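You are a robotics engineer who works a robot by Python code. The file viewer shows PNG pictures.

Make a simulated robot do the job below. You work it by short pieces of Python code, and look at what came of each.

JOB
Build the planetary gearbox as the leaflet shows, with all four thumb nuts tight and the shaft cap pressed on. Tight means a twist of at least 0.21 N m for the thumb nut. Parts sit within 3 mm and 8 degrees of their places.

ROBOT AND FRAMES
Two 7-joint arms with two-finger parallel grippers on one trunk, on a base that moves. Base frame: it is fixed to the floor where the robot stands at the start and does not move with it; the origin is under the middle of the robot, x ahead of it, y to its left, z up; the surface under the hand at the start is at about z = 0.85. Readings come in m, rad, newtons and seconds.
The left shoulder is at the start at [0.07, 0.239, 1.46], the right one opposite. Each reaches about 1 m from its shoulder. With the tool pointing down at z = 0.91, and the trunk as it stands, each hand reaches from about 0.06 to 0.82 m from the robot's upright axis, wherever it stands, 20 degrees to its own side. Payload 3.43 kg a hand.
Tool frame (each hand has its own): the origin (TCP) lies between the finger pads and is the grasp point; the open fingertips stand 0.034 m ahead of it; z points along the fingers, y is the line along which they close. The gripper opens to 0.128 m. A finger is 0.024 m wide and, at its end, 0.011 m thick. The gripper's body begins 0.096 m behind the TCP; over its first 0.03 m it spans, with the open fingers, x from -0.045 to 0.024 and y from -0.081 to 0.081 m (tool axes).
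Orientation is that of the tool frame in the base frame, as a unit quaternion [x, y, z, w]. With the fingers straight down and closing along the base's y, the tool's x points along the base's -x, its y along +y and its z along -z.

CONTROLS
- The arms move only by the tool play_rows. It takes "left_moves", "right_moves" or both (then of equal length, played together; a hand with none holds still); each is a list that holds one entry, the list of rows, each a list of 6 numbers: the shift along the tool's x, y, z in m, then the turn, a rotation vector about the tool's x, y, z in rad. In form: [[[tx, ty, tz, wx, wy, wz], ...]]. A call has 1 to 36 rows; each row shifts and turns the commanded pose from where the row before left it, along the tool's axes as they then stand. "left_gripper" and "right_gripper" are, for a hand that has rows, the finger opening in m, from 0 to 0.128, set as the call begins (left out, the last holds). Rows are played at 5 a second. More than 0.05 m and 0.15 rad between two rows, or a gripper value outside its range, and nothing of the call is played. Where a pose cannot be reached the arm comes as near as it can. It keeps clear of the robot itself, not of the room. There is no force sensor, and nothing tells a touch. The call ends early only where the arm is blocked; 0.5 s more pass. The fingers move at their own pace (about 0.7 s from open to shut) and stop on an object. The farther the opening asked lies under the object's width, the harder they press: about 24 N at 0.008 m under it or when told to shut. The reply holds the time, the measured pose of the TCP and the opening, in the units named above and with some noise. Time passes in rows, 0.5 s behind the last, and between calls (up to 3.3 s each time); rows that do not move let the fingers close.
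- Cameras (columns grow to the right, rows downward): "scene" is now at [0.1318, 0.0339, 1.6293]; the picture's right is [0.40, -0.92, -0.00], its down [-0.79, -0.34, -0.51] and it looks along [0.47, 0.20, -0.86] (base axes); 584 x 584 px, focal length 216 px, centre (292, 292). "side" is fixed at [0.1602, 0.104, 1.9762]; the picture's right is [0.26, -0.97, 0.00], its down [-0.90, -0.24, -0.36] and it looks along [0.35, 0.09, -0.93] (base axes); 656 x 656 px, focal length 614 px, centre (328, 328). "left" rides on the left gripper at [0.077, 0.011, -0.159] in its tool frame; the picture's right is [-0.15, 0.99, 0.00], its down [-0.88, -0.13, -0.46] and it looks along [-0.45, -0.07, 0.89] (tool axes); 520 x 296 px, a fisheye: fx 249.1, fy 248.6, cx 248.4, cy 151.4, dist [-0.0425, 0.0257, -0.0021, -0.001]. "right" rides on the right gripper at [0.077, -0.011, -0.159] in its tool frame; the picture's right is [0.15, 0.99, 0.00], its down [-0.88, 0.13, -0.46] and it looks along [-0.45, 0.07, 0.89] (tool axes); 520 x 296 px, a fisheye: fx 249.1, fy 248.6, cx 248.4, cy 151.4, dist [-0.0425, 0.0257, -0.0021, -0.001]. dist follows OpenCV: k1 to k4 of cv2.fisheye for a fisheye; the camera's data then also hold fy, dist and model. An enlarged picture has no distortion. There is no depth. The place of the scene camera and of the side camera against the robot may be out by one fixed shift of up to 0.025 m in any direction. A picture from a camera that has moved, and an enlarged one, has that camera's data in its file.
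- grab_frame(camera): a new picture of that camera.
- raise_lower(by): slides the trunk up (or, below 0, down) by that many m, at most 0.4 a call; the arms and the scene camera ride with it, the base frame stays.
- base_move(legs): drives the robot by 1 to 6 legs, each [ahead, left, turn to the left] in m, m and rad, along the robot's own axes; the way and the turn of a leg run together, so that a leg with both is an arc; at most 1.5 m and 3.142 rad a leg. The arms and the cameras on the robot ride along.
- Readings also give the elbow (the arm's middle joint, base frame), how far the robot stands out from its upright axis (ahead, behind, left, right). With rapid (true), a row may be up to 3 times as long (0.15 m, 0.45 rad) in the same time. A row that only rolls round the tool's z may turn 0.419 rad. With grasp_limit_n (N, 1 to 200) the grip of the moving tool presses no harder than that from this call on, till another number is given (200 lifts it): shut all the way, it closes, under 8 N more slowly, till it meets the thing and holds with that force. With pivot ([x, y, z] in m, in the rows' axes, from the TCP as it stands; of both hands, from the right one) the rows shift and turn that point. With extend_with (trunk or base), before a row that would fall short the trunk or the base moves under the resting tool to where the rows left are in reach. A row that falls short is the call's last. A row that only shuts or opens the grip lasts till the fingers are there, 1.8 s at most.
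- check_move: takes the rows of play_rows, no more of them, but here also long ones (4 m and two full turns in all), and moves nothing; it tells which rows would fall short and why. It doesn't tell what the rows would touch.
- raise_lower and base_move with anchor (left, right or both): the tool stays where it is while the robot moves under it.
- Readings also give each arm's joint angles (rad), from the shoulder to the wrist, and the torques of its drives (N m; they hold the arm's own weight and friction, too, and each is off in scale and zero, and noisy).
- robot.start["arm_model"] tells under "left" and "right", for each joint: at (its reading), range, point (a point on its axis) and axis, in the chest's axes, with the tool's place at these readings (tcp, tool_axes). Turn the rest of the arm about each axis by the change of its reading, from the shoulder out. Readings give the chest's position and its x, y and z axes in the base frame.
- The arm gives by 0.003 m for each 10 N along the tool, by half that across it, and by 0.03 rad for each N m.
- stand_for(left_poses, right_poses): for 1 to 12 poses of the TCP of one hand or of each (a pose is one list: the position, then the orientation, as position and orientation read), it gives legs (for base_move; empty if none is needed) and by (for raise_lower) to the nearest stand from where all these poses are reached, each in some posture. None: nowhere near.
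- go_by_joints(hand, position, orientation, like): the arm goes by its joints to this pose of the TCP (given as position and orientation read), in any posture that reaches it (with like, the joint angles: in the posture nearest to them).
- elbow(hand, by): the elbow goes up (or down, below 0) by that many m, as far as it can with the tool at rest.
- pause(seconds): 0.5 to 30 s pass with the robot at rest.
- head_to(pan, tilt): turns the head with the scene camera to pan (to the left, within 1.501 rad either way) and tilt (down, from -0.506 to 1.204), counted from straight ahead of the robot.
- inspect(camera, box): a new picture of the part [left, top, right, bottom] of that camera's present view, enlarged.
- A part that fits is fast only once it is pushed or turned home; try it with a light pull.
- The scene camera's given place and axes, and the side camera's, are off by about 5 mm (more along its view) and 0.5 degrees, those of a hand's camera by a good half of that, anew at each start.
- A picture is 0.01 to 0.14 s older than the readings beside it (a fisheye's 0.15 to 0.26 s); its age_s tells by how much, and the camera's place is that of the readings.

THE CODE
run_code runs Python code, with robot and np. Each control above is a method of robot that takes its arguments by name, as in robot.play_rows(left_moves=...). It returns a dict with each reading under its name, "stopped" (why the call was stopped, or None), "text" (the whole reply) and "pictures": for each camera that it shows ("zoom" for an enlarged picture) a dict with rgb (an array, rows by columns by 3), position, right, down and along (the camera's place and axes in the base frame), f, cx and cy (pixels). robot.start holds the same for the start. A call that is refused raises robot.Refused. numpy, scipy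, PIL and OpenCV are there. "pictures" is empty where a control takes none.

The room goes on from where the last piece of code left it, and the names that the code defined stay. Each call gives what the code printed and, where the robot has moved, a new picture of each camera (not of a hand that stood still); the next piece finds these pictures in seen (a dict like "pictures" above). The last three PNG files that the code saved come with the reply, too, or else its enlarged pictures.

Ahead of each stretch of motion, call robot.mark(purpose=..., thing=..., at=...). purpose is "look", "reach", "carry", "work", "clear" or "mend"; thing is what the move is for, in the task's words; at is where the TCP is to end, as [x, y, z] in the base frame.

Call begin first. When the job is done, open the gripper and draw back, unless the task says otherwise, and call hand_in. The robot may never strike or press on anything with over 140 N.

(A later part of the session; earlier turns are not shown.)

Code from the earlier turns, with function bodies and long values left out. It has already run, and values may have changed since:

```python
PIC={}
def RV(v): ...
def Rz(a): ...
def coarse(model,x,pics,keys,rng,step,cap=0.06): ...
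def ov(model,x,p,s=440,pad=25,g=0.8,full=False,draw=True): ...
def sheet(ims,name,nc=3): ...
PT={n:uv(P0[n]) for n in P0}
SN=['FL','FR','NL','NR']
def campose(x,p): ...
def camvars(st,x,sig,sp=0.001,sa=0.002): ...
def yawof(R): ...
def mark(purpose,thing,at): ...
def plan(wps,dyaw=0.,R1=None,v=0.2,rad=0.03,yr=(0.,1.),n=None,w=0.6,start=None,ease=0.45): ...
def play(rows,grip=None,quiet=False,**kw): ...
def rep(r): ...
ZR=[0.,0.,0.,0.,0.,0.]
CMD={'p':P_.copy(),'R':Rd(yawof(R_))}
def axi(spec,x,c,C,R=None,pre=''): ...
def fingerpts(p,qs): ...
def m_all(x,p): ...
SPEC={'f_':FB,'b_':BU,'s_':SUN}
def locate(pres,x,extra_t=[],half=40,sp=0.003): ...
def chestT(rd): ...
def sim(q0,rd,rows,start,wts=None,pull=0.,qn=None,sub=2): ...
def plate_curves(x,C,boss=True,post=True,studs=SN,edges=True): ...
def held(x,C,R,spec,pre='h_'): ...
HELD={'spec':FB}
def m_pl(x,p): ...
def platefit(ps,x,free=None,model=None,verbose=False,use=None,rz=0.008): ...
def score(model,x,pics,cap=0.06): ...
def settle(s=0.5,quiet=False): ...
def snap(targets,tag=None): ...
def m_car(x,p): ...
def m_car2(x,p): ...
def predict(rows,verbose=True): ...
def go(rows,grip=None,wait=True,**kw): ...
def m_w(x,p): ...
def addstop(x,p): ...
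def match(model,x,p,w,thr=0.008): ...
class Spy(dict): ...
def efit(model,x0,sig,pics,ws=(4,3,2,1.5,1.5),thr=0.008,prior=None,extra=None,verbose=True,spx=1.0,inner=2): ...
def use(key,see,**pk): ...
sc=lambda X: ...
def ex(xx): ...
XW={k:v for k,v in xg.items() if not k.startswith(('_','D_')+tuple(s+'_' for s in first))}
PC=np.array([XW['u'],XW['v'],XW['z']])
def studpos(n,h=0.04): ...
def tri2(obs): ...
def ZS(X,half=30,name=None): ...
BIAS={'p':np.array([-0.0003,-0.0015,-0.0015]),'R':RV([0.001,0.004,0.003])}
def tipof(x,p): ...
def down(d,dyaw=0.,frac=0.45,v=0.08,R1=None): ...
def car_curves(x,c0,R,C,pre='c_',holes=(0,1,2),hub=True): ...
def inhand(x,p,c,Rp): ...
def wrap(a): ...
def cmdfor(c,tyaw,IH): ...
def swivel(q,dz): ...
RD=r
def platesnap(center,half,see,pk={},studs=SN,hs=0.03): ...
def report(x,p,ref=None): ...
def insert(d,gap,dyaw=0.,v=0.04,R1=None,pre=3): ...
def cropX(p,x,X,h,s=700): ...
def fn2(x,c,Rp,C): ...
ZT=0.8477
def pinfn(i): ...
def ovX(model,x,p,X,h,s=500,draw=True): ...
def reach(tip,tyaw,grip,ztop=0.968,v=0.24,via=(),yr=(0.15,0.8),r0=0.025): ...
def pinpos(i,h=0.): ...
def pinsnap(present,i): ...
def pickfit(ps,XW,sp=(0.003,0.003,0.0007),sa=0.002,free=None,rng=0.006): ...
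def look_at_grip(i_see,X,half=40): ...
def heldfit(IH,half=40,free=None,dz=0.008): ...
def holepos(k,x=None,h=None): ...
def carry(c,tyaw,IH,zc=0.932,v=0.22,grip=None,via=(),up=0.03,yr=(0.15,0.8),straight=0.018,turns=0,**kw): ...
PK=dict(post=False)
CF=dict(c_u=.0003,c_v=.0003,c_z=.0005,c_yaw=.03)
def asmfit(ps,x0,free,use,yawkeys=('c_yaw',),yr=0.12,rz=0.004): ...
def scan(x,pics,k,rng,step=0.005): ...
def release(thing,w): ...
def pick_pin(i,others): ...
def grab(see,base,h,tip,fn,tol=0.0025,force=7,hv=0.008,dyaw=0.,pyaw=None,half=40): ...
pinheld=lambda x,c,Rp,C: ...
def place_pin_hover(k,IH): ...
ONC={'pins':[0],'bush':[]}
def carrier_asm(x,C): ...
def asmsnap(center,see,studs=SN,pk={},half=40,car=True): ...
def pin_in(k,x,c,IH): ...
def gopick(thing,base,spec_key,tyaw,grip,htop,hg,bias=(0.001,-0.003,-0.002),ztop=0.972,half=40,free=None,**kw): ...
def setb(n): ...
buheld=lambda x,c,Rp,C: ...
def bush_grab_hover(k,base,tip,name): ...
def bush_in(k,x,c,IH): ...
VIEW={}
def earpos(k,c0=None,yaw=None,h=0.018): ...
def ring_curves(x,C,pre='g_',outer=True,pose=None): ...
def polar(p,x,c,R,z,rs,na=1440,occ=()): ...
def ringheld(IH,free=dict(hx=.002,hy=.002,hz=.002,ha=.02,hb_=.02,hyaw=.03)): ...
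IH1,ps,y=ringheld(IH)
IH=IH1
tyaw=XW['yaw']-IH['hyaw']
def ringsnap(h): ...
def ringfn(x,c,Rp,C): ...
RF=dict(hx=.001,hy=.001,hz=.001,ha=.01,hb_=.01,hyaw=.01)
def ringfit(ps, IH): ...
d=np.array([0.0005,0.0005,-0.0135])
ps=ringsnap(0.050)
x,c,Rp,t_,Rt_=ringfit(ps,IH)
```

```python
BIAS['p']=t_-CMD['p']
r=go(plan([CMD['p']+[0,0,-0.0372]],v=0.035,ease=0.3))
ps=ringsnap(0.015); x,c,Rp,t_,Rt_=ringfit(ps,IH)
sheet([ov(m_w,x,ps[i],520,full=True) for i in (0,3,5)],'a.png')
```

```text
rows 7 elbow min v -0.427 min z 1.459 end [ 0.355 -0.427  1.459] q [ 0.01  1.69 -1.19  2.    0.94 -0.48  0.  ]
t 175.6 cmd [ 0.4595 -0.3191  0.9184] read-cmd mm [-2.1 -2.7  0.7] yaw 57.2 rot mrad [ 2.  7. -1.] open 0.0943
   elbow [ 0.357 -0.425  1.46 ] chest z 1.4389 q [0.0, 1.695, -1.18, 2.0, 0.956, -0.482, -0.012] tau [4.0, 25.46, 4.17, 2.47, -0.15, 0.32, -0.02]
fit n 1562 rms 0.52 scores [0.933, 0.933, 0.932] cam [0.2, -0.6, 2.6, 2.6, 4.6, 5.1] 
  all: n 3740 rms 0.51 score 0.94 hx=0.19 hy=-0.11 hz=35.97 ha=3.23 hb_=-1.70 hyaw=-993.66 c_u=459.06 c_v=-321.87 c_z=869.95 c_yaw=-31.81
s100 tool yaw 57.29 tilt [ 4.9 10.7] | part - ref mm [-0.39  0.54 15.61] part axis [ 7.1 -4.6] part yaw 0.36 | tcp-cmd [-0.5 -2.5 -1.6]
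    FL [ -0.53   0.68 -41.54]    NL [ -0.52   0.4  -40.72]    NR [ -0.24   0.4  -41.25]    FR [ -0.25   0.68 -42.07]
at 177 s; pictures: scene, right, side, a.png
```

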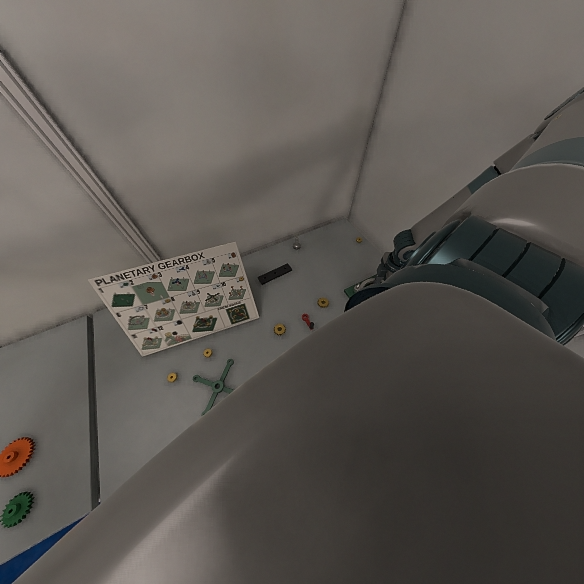

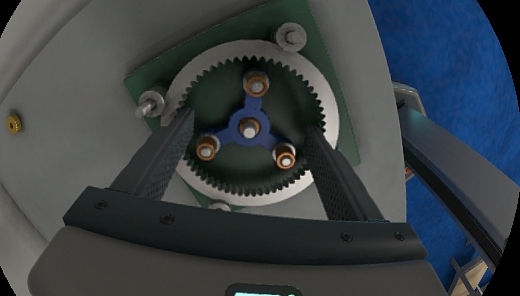

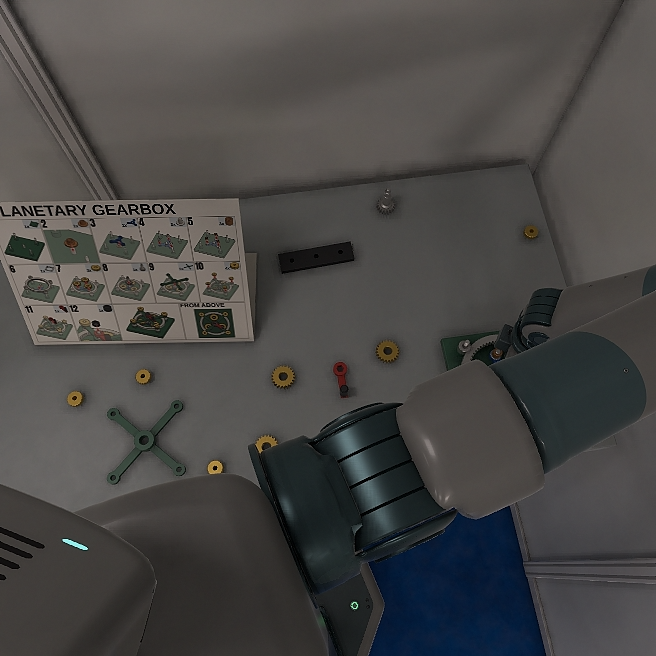

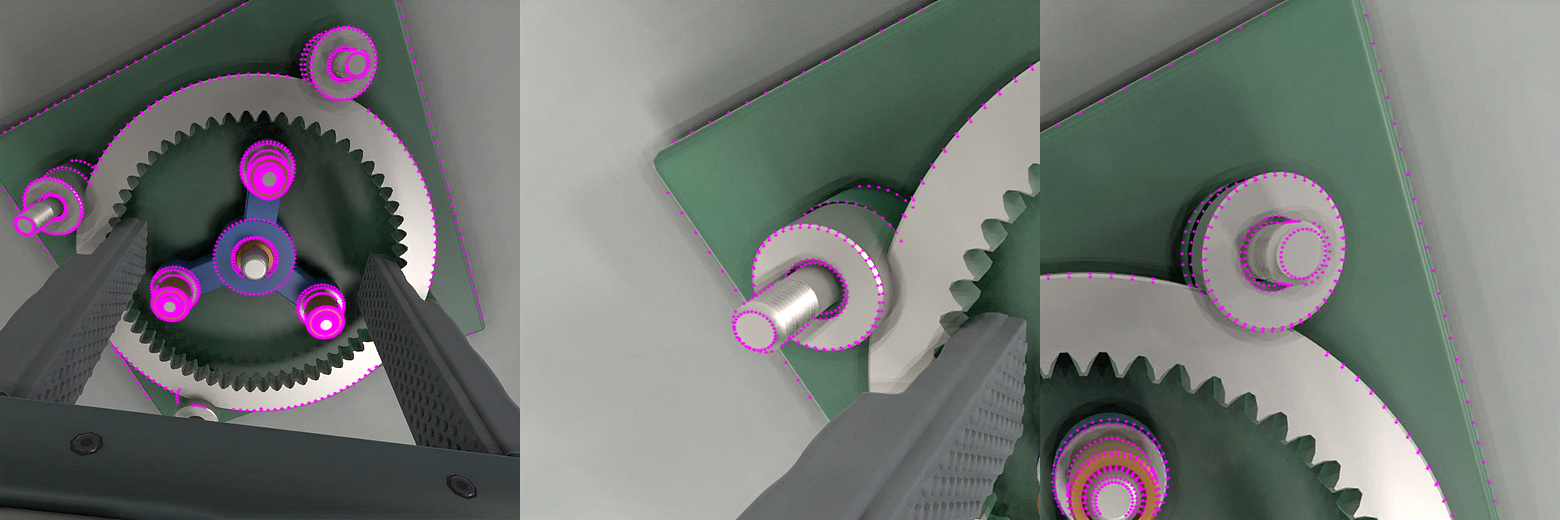

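```python
XW.update(g_u=PC[0],g_v=PC[1],g_z=PC[2]+0.0151,g_yaw=XW['yaw']+0.001,c_yaw=x['c_yaw'])
def gear_curves(x,c,R,C,pre,N,bore=True):
    h=x[pre+'h']; r0,w0,r1,w1=[x[pre+k] for k in('r0','w0','r1','w1')]
    a=np.arange(N)*2*np.pi/N; er=np.stack([np.cos(a),np.sin(a),0*a],1); et=np.stack([-np.sin(a),np.cos(a),0*a],1); P=[];T=[]
    for s in(1,-1):
        A=r0*er+s*w0*et; B=r1*er+s*w1*et
        for t in(0.25,0.5,0.75): P.append(A+t*(B-A)); T.append((B-A)/np.linalg.norm(B-A,axis=1)[:,None])
    a2=a+np.pi/N; P.append(np.hypot(r0,w0)*np.stack([np.cos(a2),np.sin(a2),0*a],1)); T.append(np.stack([-np.sin(a2),np.cos(a2),0*a],1))
    P=np.vstack(P)+[0,0,h]; cs=[(c+P@R.T,np.vstack(T)@R.T)]; occ=[]
    if bore:
        a_,_=axi([('c','ri',('h',-0.0009)),('c','ri2','h')],x,c,C,R,pre); cs+=a_
    return cs,[('cyl',np.asarray(c),r1-0.001,0.0005,h-0.002)]
XW.update(l_h=0.012,l_r0=0.0185,l_w0=0.0017,l_r1=0.0227,l_w1=0.0002,l_ri=0.0082,l_ri2=0.0091)
def plfn(n): return lambda x,C: gear_curves(x,np.array([x[n+'_u'],x[n+'_v'],x['zt']]),Rz(x[n+'_yaw']),C,'l_',21)
pics=[]
for n in('pl1','pl2','pl3'):
    SPEC[n]=plfn(n); XW.update({n+'_u':PT[n][0],n+'_v':PT[n][1],n+'_yaw':0.})
    p=PIC['side0_'+n]; p['see']=[n]; pics.append(p)
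    im,ok,a=polar(p,XW,[PT[n][0],PT[n][1],ZT],np.eye(3),0.012,np.array([0.0205])); g=im[0,:,0]-im[0,:,2]
    print(n,[(k,int(abs((g*np.exp(-1j*k*a)).sum()))) for k in range(19,24)])
    XW[n+'_yaw']=-np.angle((g*np.exp(-21j*a)).sum())/21
    XW=scan(XW,[p],n+'_yaw',0.08,0.005)
for n in('pl2','pl3'): VIEW[n]['see']=[n]; VIEW[n]['stop']='vw'; pics.append(VIEW[n])
y=dict(XW); sig=dict(l_r0=.0005,l_w0=.0005,l_r1=.0005,l_w1=.0001,l_ri=.0003,l_ri2=.0003,l_h=.0003); camvars('vw',y,sig,0.002,0.003); y0=dict(y)
y=coarse(m_w,y,pics[3:],['vw_x','vw_y'],[.003,.003],[.0003,.0003])
for n in('pl1','pl2','pl3'): sig.update({n+'_u':.001,n+'_v':.001,n+'_yaw':.05})
y=efit(m_w,y,sig,pics,ws=(4,3,2,1.5),prior=y0)
sheet([ov(m_w,y,p,480,pad=10) for p in pics],'a.png')
```

```text
pl1 [(19, 3279), (20, 6798), (21, 12761), (22, 261), (23, 1283)]
pl2 [(19, 1517), (20, 5043), (21, 15886), (22, 1821), (23, 520)]
pl3 [(19, 303), (20, 3413), (21, 21750), (22, 2817), (23, 1879)]
n 1103 rms 0.26 l_r0=18.51(0.03) l_w0=1.70(0.03) l_r1=22.02(0.21) l_w1=0.14(0.09) l_ri=8.18(0.02) l_ri2=8.99(0.02) l_h=11.99(0.29) vw_x=-2.07(0.29) vw_y=0.67(0.40) vw_z=0.00(0.31) vw_a=-0.67(1.90) vw_b=-2.16(1.37) vw_c=2.03(0.37) pl1_u=540.40(0.10) pl1_v=-127.89(0.06) pl1_yaw=-60.13(1.71) pl2_u=518.10(0.10) pl2_v=74.77(0.03) pl2_yaw=102.41(0.84) pl3_u=391.24(0.06) pl3_v=119.56(0.04) pl3_yaw=6.47(0.93)
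at 177 s; pictures: a.png
```

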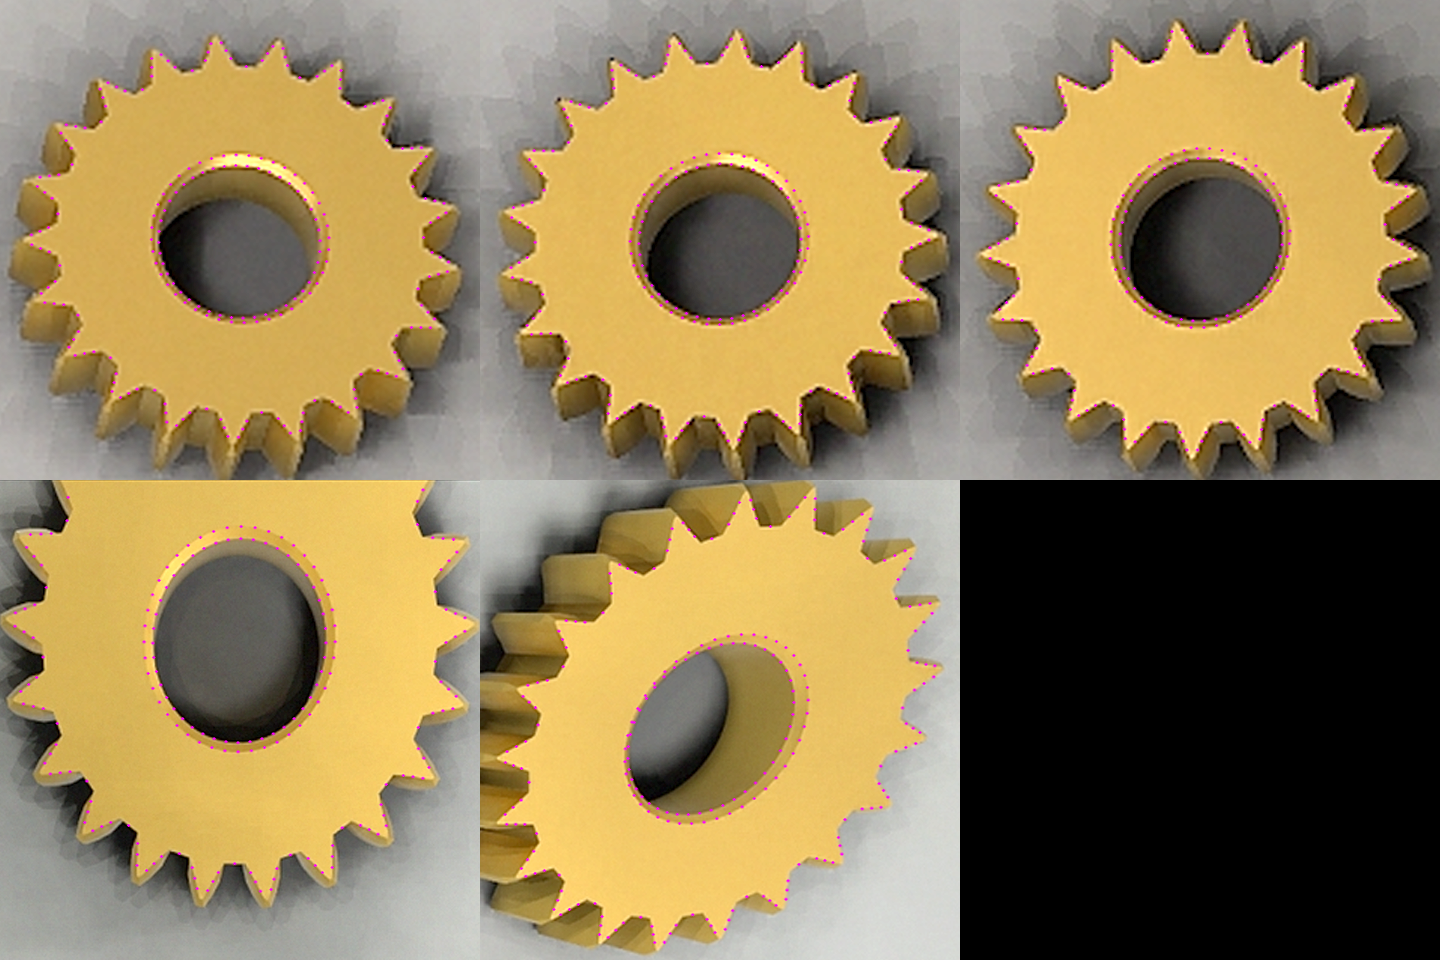

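```python
XW.update({k:y[k] for k in y if k.startswith(('l_','pl1_','pl2_','pl3_'))})
TP=2*np.pi/21
def mesh(k,x=None):
    x=x or XW; th=x['c_yaw']+k*2*np.pi/3; return th, x['g_yaw']+(np.pi-39*(th-x['g_yaw']))/21
def wrapp(a,p): return (a+p/2)%p-p/2
def planet_plan(n,k,outside=True):
    th,al=mesh(k); tau=wrap(th+np.pi) if outside else wrap(th); hy=al-tau
    ty=tau+wrapp(XW[n+'_yaw']-hy-tau,TP); s=0.0075 if outside else -0.0075
    base=np.array([XW[n+'_u'],XW[n+'_v'],ZT]); return base,ty,tau,base+s*np.array([np.cos(ty),np.sin(ty),0])
base,ty,tau,tg=planet_plan('pl1',2); print(np.degrees([ty,tau]),tg)
release('ring gear',0.089)
def gopick2(thing,tg,base,spec_key,tyaw,grip,htop,hg,bias=(0.0,-0.002,-0.0015),ztop=0.972,half=46,free=None,**kw):
    mark('reach',thing,tg+[0,0,hg+0.034])
    BIAS['p']=np.array(bias); BIAS['R']=RV([0.001,0.002,0.0])
    r=reach(tg+[0,0,htop+0.012],tyaw,grip,ztop=ztop,r0=0.02,**kw)
    ps=snap([(base+[0,0,htop/2],half)]); ps[0]['see']=[spec_key]
    x=pickfit(ps,XW,sp=(.003,.003,.0015),sa=0.003,free=free); tip,Rt_=tipof(x,ps[0]); print('tip - target',(tip-tg)*1e3,'yaw err deg',np.degrees(yawof(Rt_)-tyaw))
    BIAS['p']=tip+[0,0,0.034]-CMD['p']; sheet([ov(m_w,x,ps[0],600,pad=20)],'a.png')
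    return ps,x,tip
ps,x,tip=gopick2('planet gear 1',tg,base,'pl1',ty,None,0.012,0.004,free={'pl1_yaw':0.01})
```

```text
[59.1293 58.1776] [ 0.5442 -0.1215  0.8477]
rows 9 elbow min v -0.426 min z 1.287 end [ 0.385 -0.388  1.287] q [ 0.2   1.26 -0.92  2.12  0.88 -1.19  0.1 ]
t 181.9 cmd [ 0.5442 -0.1195  0.9072] read-cmd mm [-1.2 -1.1  0.3] yaw 59.1 rot mrad [-5.  3. -3.] open 0.0884
   elbow [ 0.387 -0.383  1.294] chest z 1.4377 q [0.232, 1.262, -0.96, 2.121, 0.888, -1.183, 0.108] tau [7.6, 19.9, 7.48, 4.95, -0.03, -0.11, -0.04]
fit n 233 rms 0.22 score 1.00 cam [-0.2, 0.5, 0.1, -1.5, -0.4, -0.1] pl1_yaw=-58.80
tip - target [-0.2198  0.2014 23.9774] yaw err deg -0.0053677523127056105
at 182 s; pictures: scene, right, side, a.png
```

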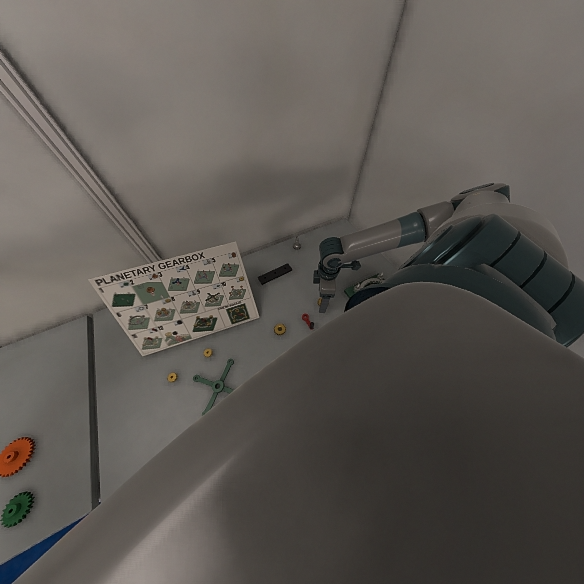

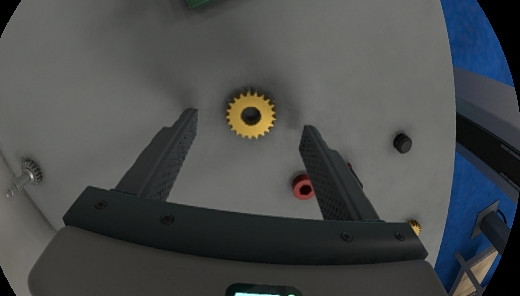

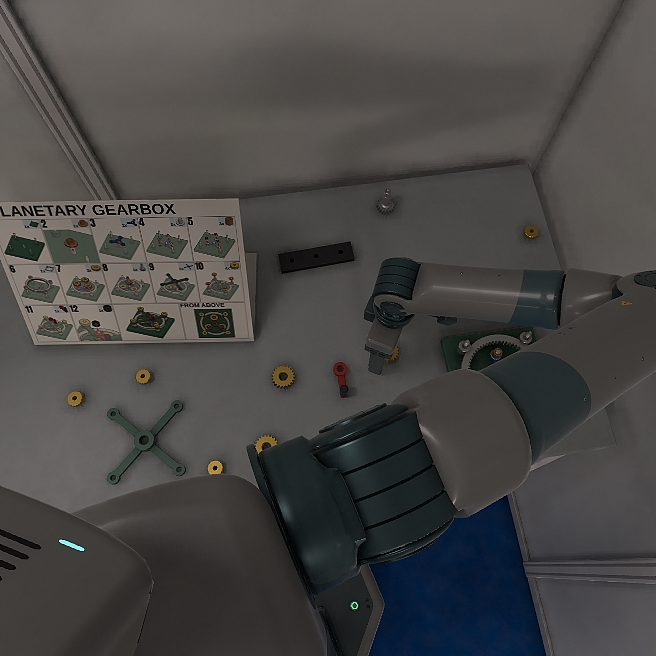

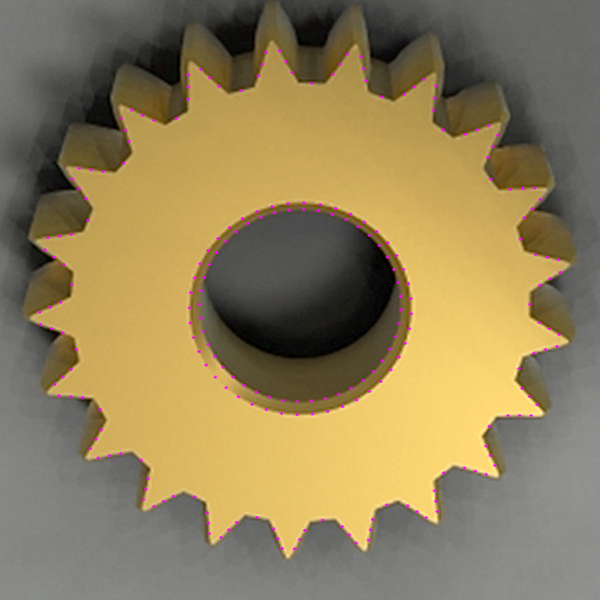

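```python
pv=snap([(PT['crank'],30),(PT['cap']-[0,0,.005],26),(PT['sun']-[0,0,.03],26)],'v')
for n,p in zip(('crank','cap','sun'),pv):
    p['Ct'],p['Rt']=campose(x,p); p['stop']='fixed'; VIEW[n]=p
plheld=lambda x,c,Rp,C: gear_curves(x,c,Rp,C,'l_',21)
def ring_teeth(x,C):
    R=Rz(x['g_yaw']); c=np.array([x['g_u'],x['g_v'],x['g_z']]); N=60
    a=np.arange(N)*2*np.pi/N; er=np.stack([np.cos(a),np.sin(a),0*a],1); et=np.stack([-np.sin(a),np.cos(a),0*a],1); P=[];T=[]
    for s in(1,-1):
        A=x['g_r0']*er+s*x['g_w0']*et; B=x['g_r1']*er+s*x['g_w1']*et
        for t in(0.35,0.7): P.append(A+t*(B-A)); T.append((B-A)/np.linalg.norm(B-A,axis=1)[:,None])
    P=np.vstack(P)+[0,0,x['g_hr']]; return [(c+P@R.T,np.vstack(T)@R.T)]
def ring_on(x,C):
    cs,occ=ring_curves(x,C); cs+=ring_teeth(x,C); c=np.array([x['g_u'],x['g_v'],x['g_z']])
    for a in np.arange(40)*np.pi/20: occ.append(('cyl',c+[0.067*np.cos(a),0.067*np.sin(a),0],0.0068,0,0.0105))
    return cs,occ
SPEC['G']=ring_on
XW.update(g_r0=0.0623,g_w0=0.0025,g_r1=0.0587,g_w1=0.0002)
ONC['pl']=[]
def planets_on(x,C):
    cs=[];occ=[]
    for k in ONC['pl']:
        a,b=gear_curves(x,holepos(k,x)+[0,0,0.002+x['lz%d'%k]],Rz(x['la%d'%k]),C,'l_',21); cs+=a;occ+=b
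    return cs,occ
SPEC['L']=planets_on
PK=dict(post=False,boss=False)
GF=dict(g_u=.0003,g_v=.0003,g_z=.0003,g_yaw=.004)
def planet_look(k,IH,h,extra={}):
    ps=asmsnap(holepos(k,h=h),['P','c_','G','L','H'],pk=PK,half=50)
    lf={}
    for j in ONC['pl']: lf.update({'la%d'%j:0.05,'lz%d'%j:0.001})
    x=asmfit(ps,dict(XW,**IH),dict(hx=.001,hy=.0005,hz=.0007,ha=.008,hb_=.015,hyaw=.02,**CF,**GF,**lf,**extra),ps[2:],yr=0.06)
    c,Rp,t_,Rt_=report(x,ps[0],holepos(k,x,0.002)); th,al=mesh(k,x); e=wrapp(al-np.arctan2(Rp[1,0],Rp[0,0]),TP)
    print('  carrier %.2f deg; planet must turn by %.2f deg'%(np.degrees(x['c_yaw']),np.degrees(e)))
    sheet([ov(m_w,x,p,700,full=True) for p in ps[:2]],'a.png'); return ps,x,c,e,t_,Rt_
def planet_grab_hover(n,k,base,tg,tau,tip,name,via=()):
    r=go(down(tg+[0,0,0.004]-tip),grip=0.057)
    ps=snap([(base+[0,0,.006],46)]); ps[0]['see']=[n]; x=pickfit(ps,XW,sp=(.002,.002,.0015),sa=0.003,free={n+'_yaw':0.01},rng=0.003); tip,Rt=tipof(x,ps[0]); print('tip - target',(tip-tg)*1e3)
    sheet([ov(m_w,x,ps[0],600,pad=20)],'b.png')
    assert np.linalg.norm((tip-tg)[:2])<0.002 and score(m_w,x,ps)>0.8
    BIAS['p']=tip+[0,0,0.034]-CMD['p']; IH=inhand(x,ps[0],base,Rz(x[n+'_yaw'])); IH['hy']=0.; HELD['fn']=plheld
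    r=play([ZR],grip=0.0,grasp_limit_n=7)
    IH,b=heldfit(IH,half=46,free=dict(hx=.002,hy=.002,hz=.001,ha=.005,hb_=.006,hyaw=.04)); sheet([b],'b.png')
    assert 0.043<RD['right_opening']<0.047
    mark('carry',name,holepos(k)+[0,0,0.04])
    BIAS['p']=np.array([0.0,-0.0026,-0.002]); BIAS['R']=RV([0.001,0.002,0.0])
    ty=tau+wrapp(mesh(k)[1]-IH['hyaw']-tau,TP)
    r=carry(holepos(k,h=0.0175+0.006),ty,IH,zc=0.932,via=via,grasp_limit_n=14,straight=0.01)
    return IH
IH=planet_grab_hover('pl1',2,base,tg,tau,tip,'planet gear 1')
ps,x,c,e,t_,Rt_=planet_look(2,IH,0.027,extra=dict(g_w0=.0004,g_w1=.0002))
```

```text
rows 3 elbow min v -0.385 min z 1.278 end [ 0.387 -0.381  1.278] q [ 0.22  1.23 -0.97  2.08  0.86 -1.16  0.1 ]
t 183.4 cmd [ 0.5445 -0.1197  0.8872] read-cmd mm [-0.8 -1.9 -0.6] yaw 59.1 rot mrad [ 5. -3. -3.] open 0.0572
   elbow [ 0.388 -0.381  1.281] chest z 1.4377 q [0.215, 1.237, -0.969, 2.073, 0.866, -1.145, 0.091] tau [8.7, 19.34, 7.9, 5.0, -0.04, -0.11, -0.04]
fit n 233 rms 0.23 score 0.97 cam [0.1, -0.8, 0.5, -0.1, -1.1, -0.2] pl1_yaw=-58.72
tip - target [ 0.2329 -0.8359  4.5435]
t 184.7 cmd [ 0.5445 -0.1197  0.8872] read-cmd mm [-0.4 -1.9 -0.8] yaw 59.1 rot mrad [ 4. -1. -3.] open 0.0450
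   elbow [ 0.388 -0.381  1.281] chest z 1.4377 q [0.216, 1.237, -0.969, 2.07, 0.873, -1.145, 0.086] tau [7.91, 20.08, 7.5, 5.09, 0.0, -0.14, -0.08]
n 231 rms 0.25 hx=7.61(0.12) hy=-0.10(0.05) hz=37.89(0.23) ha=0.58(3.39) hb_=0.09(3.64) hyaw=-1087.33(1.01)
score 0.97
rows 10 elbow min v -0.424 min z 1.286 end [ 0.353 -0.422  1.498] q [-0.01  1.78 -1.24  2.01  1.   -0.37 -0.07]
t 187.9 cmd [ 0.4423 -0.3463  0.9422] read-cmd mm [-0.5 -1.9 -0.5] yaw 57.9 rot mrad [-1.  2.  3.] open 0.0448
   elbow [ 0.354 -0.419  1.498] chest z 1.4395 q [-0.017, 1.782, -1.234, 2.011, 0.977, -0.379, -0.054] tau [3.49, 26.0, 3.79, 1.25, -0.08, -0.1, -0.07]
fit n 611 rms 0.52 scores [0.861, 0.857, 0.852] cam [1.8, 0.5, 1.2, -7.6, 5.6, 6.5] 
  all: n 1986 rms 0.41 score 0.94 hx=7.70 hy=-0.23 hz=37.94 ha=4.03 hb_=4.21 hyaw=-1088.35 c_u=458.93 c_v=-322.09 c_z=870.16 c_yaw=-32.03 g_u=458.59 g_v=-321.84 g_z=880.70 g_yaw=6.62 g_w0=2.15 g_w1=-0.09
s108 tool yaw 58.29 tilt [-2.8  0.3] | part - ref mm [-0.2  -0.76 21.75] part axis [-0.9  8.5] part yaw -4.07 | tcp-cmd [-0.2 -2.9 -1.5]
  carrier -1.84 deg; planet must turn by -0.01 deg
at 188 s; pictures: scene, right, side, b.png, a.png
```

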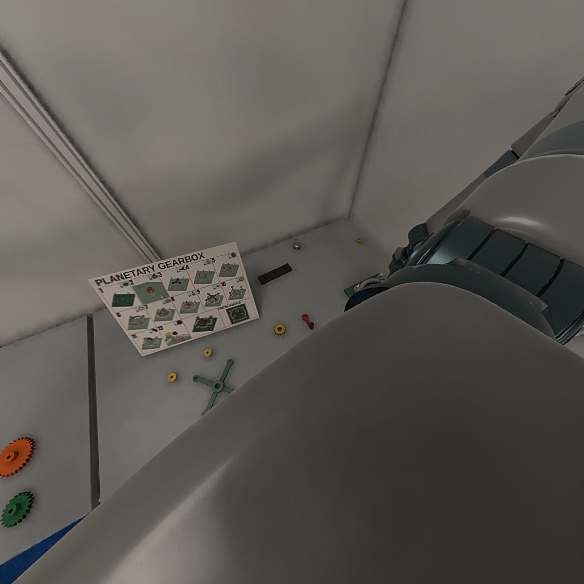

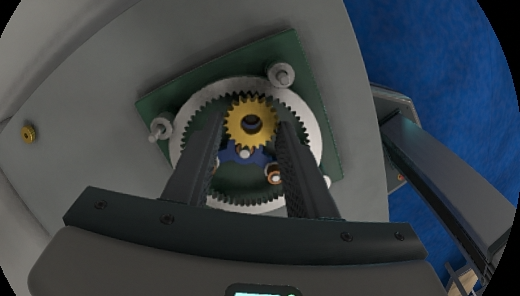

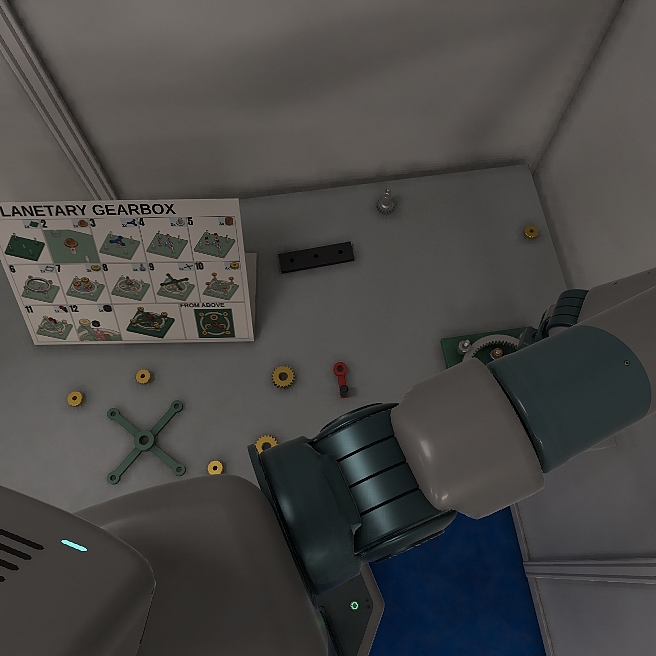

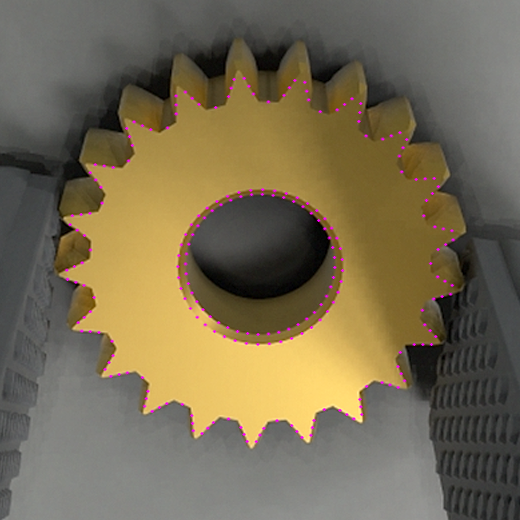

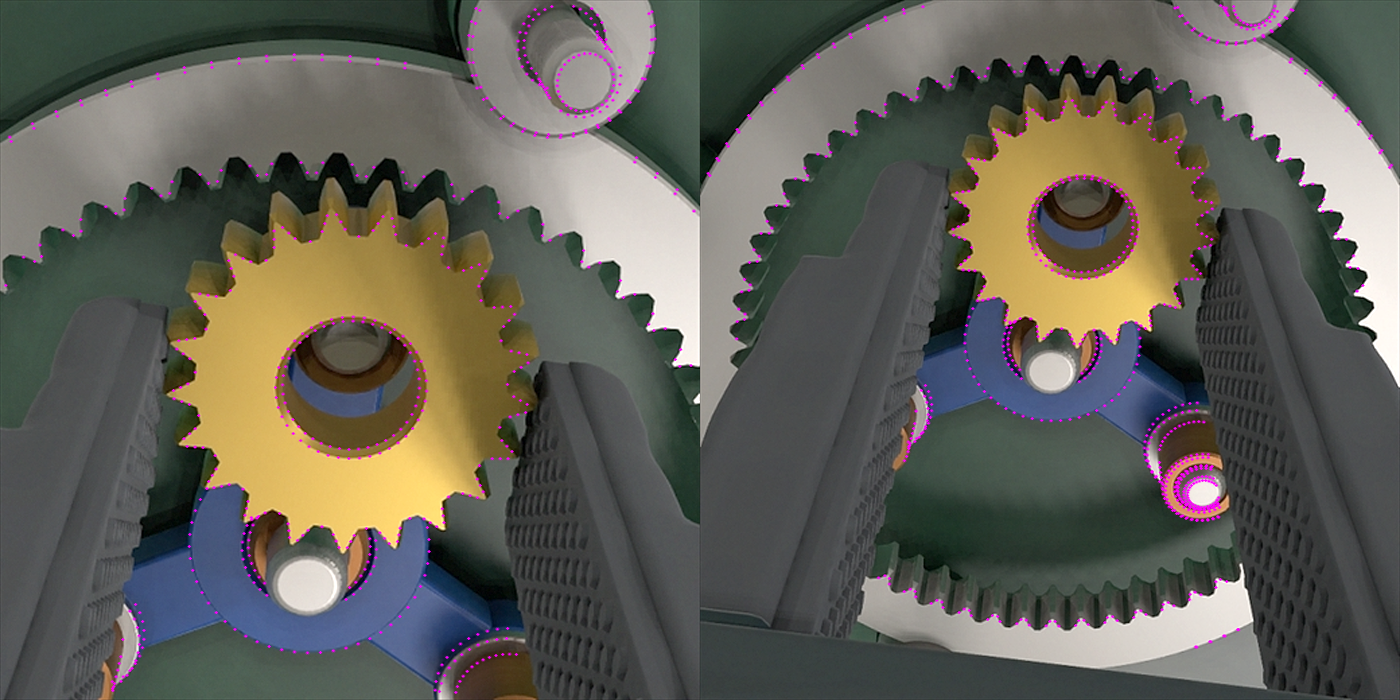

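```python
import inspect as _i
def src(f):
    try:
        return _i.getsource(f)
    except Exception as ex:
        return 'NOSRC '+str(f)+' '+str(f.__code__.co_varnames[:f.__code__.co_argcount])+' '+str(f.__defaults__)
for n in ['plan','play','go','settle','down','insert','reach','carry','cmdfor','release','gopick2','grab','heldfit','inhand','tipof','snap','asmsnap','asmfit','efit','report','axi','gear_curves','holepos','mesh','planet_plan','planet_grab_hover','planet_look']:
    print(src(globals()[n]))
print({k:round(float(v),5) for k,v in x.items()})
print(IH,CMD,BIAS,ONC,PK)
```

```text
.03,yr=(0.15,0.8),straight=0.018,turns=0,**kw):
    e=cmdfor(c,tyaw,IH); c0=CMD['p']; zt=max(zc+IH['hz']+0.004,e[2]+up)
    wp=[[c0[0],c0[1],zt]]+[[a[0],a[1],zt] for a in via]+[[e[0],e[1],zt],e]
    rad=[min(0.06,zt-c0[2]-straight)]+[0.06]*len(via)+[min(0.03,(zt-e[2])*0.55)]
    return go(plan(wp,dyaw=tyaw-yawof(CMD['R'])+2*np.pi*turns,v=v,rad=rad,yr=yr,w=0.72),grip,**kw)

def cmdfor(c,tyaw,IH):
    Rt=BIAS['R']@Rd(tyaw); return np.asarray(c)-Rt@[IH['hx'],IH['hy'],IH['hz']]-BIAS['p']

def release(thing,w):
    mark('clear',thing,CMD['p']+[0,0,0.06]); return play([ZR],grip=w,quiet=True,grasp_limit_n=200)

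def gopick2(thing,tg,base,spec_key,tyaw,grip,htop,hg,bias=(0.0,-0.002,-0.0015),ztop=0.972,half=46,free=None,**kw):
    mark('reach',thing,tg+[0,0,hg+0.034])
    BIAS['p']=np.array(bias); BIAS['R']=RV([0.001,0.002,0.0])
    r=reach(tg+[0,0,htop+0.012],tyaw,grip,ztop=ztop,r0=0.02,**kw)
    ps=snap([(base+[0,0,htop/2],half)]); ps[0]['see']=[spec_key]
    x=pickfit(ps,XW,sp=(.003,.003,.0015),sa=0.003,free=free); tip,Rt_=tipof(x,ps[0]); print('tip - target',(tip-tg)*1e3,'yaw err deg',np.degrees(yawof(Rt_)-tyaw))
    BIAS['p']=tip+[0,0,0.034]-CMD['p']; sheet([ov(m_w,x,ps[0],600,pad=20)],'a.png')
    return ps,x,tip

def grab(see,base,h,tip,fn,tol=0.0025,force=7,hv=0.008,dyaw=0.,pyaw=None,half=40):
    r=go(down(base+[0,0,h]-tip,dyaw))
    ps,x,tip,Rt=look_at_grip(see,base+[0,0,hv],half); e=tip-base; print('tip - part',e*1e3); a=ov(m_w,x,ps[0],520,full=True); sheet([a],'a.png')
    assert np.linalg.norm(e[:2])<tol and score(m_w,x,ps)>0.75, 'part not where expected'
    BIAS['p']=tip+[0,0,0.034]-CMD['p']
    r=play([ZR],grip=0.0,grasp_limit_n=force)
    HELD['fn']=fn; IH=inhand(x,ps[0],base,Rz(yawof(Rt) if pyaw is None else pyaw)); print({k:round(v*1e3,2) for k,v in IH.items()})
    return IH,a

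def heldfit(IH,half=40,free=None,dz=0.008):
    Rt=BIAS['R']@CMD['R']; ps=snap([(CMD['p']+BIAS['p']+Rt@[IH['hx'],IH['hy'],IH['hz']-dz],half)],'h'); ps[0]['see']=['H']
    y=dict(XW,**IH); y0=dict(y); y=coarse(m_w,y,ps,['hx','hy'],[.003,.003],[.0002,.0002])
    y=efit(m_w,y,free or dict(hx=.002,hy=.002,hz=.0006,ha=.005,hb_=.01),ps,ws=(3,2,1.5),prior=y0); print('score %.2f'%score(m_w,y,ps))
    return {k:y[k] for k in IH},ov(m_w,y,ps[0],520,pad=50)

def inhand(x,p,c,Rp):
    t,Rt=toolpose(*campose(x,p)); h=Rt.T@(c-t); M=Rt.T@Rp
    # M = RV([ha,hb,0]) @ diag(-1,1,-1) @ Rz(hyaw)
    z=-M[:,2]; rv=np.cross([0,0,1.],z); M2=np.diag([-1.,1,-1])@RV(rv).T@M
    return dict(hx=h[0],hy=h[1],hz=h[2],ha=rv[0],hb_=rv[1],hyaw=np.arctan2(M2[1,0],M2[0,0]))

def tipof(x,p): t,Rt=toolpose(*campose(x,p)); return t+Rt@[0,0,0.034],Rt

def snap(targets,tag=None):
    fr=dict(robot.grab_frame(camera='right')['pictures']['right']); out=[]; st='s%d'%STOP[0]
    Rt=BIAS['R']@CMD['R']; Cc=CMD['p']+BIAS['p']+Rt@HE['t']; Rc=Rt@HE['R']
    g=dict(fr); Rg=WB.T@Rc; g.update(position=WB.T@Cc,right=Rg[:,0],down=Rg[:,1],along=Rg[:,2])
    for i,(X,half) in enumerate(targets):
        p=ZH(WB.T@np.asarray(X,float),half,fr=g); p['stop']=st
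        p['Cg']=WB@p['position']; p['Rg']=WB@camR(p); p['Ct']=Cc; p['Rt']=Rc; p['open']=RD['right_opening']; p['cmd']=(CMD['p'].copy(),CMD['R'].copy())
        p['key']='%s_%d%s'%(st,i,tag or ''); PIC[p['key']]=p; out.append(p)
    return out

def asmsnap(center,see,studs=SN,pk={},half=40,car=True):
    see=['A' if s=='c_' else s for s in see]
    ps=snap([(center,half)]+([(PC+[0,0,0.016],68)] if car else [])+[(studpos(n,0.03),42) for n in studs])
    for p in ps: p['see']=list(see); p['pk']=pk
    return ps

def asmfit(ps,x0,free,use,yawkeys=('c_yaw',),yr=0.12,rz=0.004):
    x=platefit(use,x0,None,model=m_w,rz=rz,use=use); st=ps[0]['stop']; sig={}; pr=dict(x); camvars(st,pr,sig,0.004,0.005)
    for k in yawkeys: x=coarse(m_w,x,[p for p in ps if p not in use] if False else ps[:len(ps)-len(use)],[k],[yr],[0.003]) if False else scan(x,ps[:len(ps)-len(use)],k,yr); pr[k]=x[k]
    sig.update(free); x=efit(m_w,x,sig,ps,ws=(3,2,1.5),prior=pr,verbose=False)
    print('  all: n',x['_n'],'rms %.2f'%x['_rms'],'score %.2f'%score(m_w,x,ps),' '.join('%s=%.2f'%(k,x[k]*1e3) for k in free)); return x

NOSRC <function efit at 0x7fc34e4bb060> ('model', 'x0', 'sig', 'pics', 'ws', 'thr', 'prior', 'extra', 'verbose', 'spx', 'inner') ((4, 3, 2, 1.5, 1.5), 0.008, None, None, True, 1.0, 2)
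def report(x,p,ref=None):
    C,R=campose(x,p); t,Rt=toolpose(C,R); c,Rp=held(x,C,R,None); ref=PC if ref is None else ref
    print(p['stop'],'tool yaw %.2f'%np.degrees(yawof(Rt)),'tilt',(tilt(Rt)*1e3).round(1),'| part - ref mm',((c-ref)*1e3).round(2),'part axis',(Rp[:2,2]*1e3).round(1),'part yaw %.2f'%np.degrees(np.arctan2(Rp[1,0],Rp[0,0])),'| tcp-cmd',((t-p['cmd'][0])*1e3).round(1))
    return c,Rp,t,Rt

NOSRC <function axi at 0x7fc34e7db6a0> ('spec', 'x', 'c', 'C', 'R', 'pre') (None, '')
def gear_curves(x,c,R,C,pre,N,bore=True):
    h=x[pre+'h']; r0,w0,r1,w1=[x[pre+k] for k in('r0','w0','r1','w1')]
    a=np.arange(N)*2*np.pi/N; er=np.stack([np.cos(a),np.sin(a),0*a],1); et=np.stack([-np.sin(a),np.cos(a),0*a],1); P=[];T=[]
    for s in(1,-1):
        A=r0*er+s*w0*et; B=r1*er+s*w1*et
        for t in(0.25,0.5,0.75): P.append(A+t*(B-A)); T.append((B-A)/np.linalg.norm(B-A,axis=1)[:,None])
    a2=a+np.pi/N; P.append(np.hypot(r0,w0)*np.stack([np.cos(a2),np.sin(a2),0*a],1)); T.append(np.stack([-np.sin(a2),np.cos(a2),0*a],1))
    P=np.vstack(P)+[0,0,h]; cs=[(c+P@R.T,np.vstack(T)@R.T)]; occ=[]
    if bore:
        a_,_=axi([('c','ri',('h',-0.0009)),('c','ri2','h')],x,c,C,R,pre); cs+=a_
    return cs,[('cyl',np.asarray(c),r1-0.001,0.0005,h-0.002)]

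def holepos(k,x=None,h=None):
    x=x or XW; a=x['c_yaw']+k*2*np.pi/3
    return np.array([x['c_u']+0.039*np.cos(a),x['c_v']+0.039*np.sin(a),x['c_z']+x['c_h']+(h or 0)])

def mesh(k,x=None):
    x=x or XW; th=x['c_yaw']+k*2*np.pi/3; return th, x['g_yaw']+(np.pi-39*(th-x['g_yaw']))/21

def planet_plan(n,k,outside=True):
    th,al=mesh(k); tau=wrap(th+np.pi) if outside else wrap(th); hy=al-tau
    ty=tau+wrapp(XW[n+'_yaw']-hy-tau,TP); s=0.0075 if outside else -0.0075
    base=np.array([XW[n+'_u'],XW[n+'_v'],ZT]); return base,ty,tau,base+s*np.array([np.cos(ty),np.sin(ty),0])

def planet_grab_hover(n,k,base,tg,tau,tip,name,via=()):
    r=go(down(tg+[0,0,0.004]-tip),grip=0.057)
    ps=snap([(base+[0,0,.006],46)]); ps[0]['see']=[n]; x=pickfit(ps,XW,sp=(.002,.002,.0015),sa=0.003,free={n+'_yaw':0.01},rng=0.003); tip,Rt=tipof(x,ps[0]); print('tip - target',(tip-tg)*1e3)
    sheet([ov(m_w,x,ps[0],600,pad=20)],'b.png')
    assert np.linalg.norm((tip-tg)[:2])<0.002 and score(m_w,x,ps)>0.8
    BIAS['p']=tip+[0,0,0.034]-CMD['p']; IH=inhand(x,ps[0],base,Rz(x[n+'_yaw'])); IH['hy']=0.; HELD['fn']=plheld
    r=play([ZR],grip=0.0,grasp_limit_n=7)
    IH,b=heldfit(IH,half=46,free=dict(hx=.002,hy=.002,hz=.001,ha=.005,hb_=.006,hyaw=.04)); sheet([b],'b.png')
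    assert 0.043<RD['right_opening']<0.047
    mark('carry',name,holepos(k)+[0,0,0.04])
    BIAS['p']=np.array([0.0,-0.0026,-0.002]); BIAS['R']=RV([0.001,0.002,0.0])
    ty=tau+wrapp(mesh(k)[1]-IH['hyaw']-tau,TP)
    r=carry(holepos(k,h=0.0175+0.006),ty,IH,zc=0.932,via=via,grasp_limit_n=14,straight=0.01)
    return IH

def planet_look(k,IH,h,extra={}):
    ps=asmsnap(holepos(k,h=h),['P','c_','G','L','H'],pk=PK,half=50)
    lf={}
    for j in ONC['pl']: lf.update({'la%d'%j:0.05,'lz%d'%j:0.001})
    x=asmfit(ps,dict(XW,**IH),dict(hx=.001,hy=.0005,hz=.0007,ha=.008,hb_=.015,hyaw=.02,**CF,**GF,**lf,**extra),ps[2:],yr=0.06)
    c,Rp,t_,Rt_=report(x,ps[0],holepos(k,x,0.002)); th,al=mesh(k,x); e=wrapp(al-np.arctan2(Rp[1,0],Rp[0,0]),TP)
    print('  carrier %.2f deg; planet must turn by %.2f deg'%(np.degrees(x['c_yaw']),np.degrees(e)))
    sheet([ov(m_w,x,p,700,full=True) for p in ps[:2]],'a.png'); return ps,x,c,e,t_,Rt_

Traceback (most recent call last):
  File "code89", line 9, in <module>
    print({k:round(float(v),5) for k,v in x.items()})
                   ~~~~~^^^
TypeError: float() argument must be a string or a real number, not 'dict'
at 188 s; pictures: none, as the robot has not moved
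```

```python
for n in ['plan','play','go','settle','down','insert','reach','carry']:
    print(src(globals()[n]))
print({k:round(float(v),5) for k,v in x.items() if np.isscalar(v) and not k.startswith('s') })
print(IH,CMD,BIAS,ONC,PK)
```

```text
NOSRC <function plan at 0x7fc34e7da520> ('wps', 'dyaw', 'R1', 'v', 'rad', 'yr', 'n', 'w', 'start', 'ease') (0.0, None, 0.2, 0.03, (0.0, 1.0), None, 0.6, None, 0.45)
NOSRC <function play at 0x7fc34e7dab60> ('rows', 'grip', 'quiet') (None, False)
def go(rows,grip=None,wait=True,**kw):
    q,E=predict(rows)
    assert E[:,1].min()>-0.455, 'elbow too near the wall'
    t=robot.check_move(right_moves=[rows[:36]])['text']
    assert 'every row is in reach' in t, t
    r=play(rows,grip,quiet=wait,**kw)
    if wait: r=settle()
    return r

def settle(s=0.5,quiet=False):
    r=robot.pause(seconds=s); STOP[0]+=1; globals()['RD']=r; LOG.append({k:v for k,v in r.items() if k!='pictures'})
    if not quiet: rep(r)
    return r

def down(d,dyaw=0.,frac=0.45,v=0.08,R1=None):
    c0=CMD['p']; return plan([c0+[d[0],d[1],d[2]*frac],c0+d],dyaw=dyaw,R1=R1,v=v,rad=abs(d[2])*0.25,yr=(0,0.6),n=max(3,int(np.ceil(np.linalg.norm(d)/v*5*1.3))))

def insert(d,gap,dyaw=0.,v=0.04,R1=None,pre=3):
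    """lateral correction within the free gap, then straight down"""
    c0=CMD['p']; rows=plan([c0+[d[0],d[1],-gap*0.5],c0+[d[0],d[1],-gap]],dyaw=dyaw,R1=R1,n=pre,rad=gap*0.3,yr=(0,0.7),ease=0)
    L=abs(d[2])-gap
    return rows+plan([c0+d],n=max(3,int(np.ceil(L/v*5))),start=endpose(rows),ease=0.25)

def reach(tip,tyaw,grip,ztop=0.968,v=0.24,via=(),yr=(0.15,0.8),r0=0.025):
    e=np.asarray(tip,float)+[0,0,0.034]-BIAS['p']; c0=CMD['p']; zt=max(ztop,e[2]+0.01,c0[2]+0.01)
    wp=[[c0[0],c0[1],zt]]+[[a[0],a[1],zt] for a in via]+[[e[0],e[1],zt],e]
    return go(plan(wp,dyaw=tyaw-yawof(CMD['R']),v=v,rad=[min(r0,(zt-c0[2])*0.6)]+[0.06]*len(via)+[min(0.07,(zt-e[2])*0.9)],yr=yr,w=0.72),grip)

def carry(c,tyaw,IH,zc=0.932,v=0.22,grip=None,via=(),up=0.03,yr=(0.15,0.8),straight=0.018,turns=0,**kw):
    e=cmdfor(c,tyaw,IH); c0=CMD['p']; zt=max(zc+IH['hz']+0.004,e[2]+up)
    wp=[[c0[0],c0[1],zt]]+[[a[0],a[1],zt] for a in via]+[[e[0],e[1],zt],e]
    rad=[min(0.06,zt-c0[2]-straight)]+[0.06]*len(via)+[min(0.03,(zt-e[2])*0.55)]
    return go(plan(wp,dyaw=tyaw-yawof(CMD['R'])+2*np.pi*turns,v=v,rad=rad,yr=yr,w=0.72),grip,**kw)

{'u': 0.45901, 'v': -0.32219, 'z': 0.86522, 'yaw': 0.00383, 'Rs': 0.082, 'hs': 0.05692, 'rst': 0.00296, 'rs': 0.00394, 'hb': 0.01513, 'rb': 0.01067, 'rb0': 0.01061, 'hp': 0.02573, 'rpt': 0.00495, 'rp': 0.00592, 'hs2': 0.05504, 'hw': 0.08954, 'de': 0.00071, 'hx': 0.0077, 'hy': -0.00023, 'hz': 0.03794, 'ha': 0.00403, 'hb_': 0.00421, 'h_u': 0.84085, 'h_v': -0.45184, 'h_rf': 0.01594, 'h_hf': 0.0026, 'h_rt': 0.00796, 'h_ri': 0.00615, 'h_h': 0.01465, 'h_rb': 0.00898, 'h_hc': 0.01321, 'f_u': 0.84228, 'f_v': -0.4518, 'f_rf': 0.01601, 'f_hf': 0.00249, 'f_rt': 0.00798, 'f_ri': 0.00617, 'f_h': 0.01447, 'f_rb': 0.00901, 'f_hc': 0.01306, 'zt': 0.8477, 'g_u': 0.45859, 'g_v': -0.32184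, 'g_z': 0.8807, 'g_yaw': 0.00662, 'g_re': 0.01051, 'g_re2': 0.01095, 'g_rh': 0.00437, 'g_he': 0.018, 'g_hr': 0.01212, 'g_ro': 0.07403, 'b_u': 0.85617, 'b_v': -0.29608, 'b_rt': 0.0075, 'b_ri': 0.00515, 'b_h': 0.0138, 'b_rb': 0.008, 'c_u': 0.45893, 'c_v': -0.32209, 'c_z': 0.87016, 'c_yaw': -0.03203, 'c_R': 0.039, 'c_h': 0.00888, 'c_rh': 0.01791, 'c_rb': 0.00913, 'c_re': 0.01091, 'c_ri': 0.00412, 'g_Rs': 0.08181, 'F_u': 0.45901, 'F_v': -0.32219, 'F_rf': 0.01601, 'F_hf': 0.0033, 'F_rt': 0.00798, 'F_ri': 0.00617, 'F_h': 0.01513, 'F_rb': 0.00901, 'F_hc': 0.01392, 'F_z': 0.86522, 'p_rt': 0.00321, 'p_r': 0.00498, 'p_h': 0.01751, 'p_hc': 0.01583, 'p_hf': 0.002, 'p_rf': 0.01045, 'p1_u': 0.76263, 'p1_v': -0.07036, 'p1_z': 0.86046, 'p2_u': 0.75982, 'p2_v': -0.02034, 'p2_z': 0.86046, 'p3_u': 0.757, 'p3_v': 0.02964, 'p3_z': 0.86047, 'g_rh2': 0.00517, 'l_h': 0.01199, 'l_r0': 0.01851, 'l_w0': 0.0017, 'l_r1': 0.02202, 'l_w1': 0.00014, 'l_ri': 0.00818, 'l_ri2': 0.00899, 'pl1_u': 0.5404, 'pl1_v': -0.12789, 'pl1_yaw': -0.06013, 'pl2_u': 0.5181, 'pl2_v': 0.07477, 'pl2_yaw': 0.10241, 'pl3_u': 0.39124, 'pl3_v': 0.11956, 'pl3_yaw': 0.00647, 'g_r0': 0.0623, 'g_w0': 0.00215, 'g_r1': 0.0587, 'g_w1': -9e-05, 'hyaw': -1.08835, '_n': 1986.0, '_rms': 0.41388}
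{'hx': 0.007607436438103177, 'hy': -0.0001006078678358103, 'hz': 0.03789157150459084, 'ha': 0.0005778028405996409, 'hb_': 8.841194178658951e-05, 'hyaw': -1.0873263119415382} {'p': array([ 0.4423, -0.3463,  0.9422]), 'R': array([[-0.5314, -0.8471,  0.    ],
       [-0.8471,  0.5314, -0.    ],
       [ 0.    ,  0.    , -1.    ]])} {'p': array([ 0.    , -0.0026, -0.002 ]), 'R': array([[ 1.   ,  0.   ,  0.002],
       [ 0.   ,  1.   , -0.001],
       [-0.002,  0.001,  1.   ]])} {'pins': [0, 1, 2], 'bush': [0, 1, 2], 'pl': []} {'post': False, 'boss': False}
at 188 s; pictures: none, as the robot has not moved
```

```python
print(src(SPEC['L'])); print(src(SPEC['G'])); print(SPEC['s_'])
print({k:round(v,5) for k,v in XW.items() if k.startswith('s_')})
for k in ('g_w0','g_w1'): XW[k]=x[k]
ps,x,c,e,t_,Rt_=planet_look(2,IH,0.027)
```

```text
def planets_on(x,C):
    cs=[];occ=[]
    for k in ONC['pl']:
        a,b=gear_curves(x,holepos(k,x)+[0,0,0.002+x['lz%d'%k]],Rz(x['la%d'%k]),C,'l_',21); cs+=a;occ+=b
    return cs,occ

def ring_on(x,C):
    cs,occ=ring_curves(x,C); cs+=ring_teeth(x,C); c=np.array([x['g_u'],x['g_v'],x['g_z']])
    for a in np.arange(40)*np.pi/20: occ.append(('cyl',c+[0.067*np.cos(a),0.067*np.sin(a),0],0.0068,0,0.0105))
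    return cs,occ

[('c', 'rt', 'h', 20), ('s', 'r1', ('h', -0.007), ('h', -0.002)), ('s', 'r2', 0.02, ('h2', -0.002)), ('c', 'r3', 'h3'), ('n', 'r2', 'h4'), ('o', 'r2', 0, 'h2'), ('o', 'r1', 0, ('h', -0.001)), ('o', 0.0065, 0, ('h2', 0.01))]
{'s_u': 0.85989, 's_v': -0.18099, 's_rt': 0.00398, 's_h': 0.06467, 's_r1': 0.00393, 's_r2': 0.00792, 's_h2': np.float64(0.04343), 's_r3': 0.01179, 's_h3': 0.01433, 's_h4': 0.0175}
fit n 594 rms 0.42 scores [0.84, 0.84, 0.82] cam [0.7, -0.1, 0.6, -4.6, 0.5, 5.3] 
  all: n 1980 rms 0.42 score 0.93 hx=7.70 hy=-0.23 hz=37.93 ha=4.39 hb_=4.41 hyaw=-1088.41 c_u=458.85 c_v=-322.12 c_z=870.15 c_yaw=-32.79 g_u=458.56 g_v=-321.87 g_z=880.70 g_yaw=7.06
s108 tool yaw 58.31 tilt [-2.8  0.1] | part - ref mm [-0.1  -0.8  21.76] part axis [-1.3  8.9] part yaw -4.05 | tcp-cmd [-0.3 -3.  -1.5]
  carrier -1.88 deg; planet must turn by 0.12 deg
at 188 s; pictures: a.png
```

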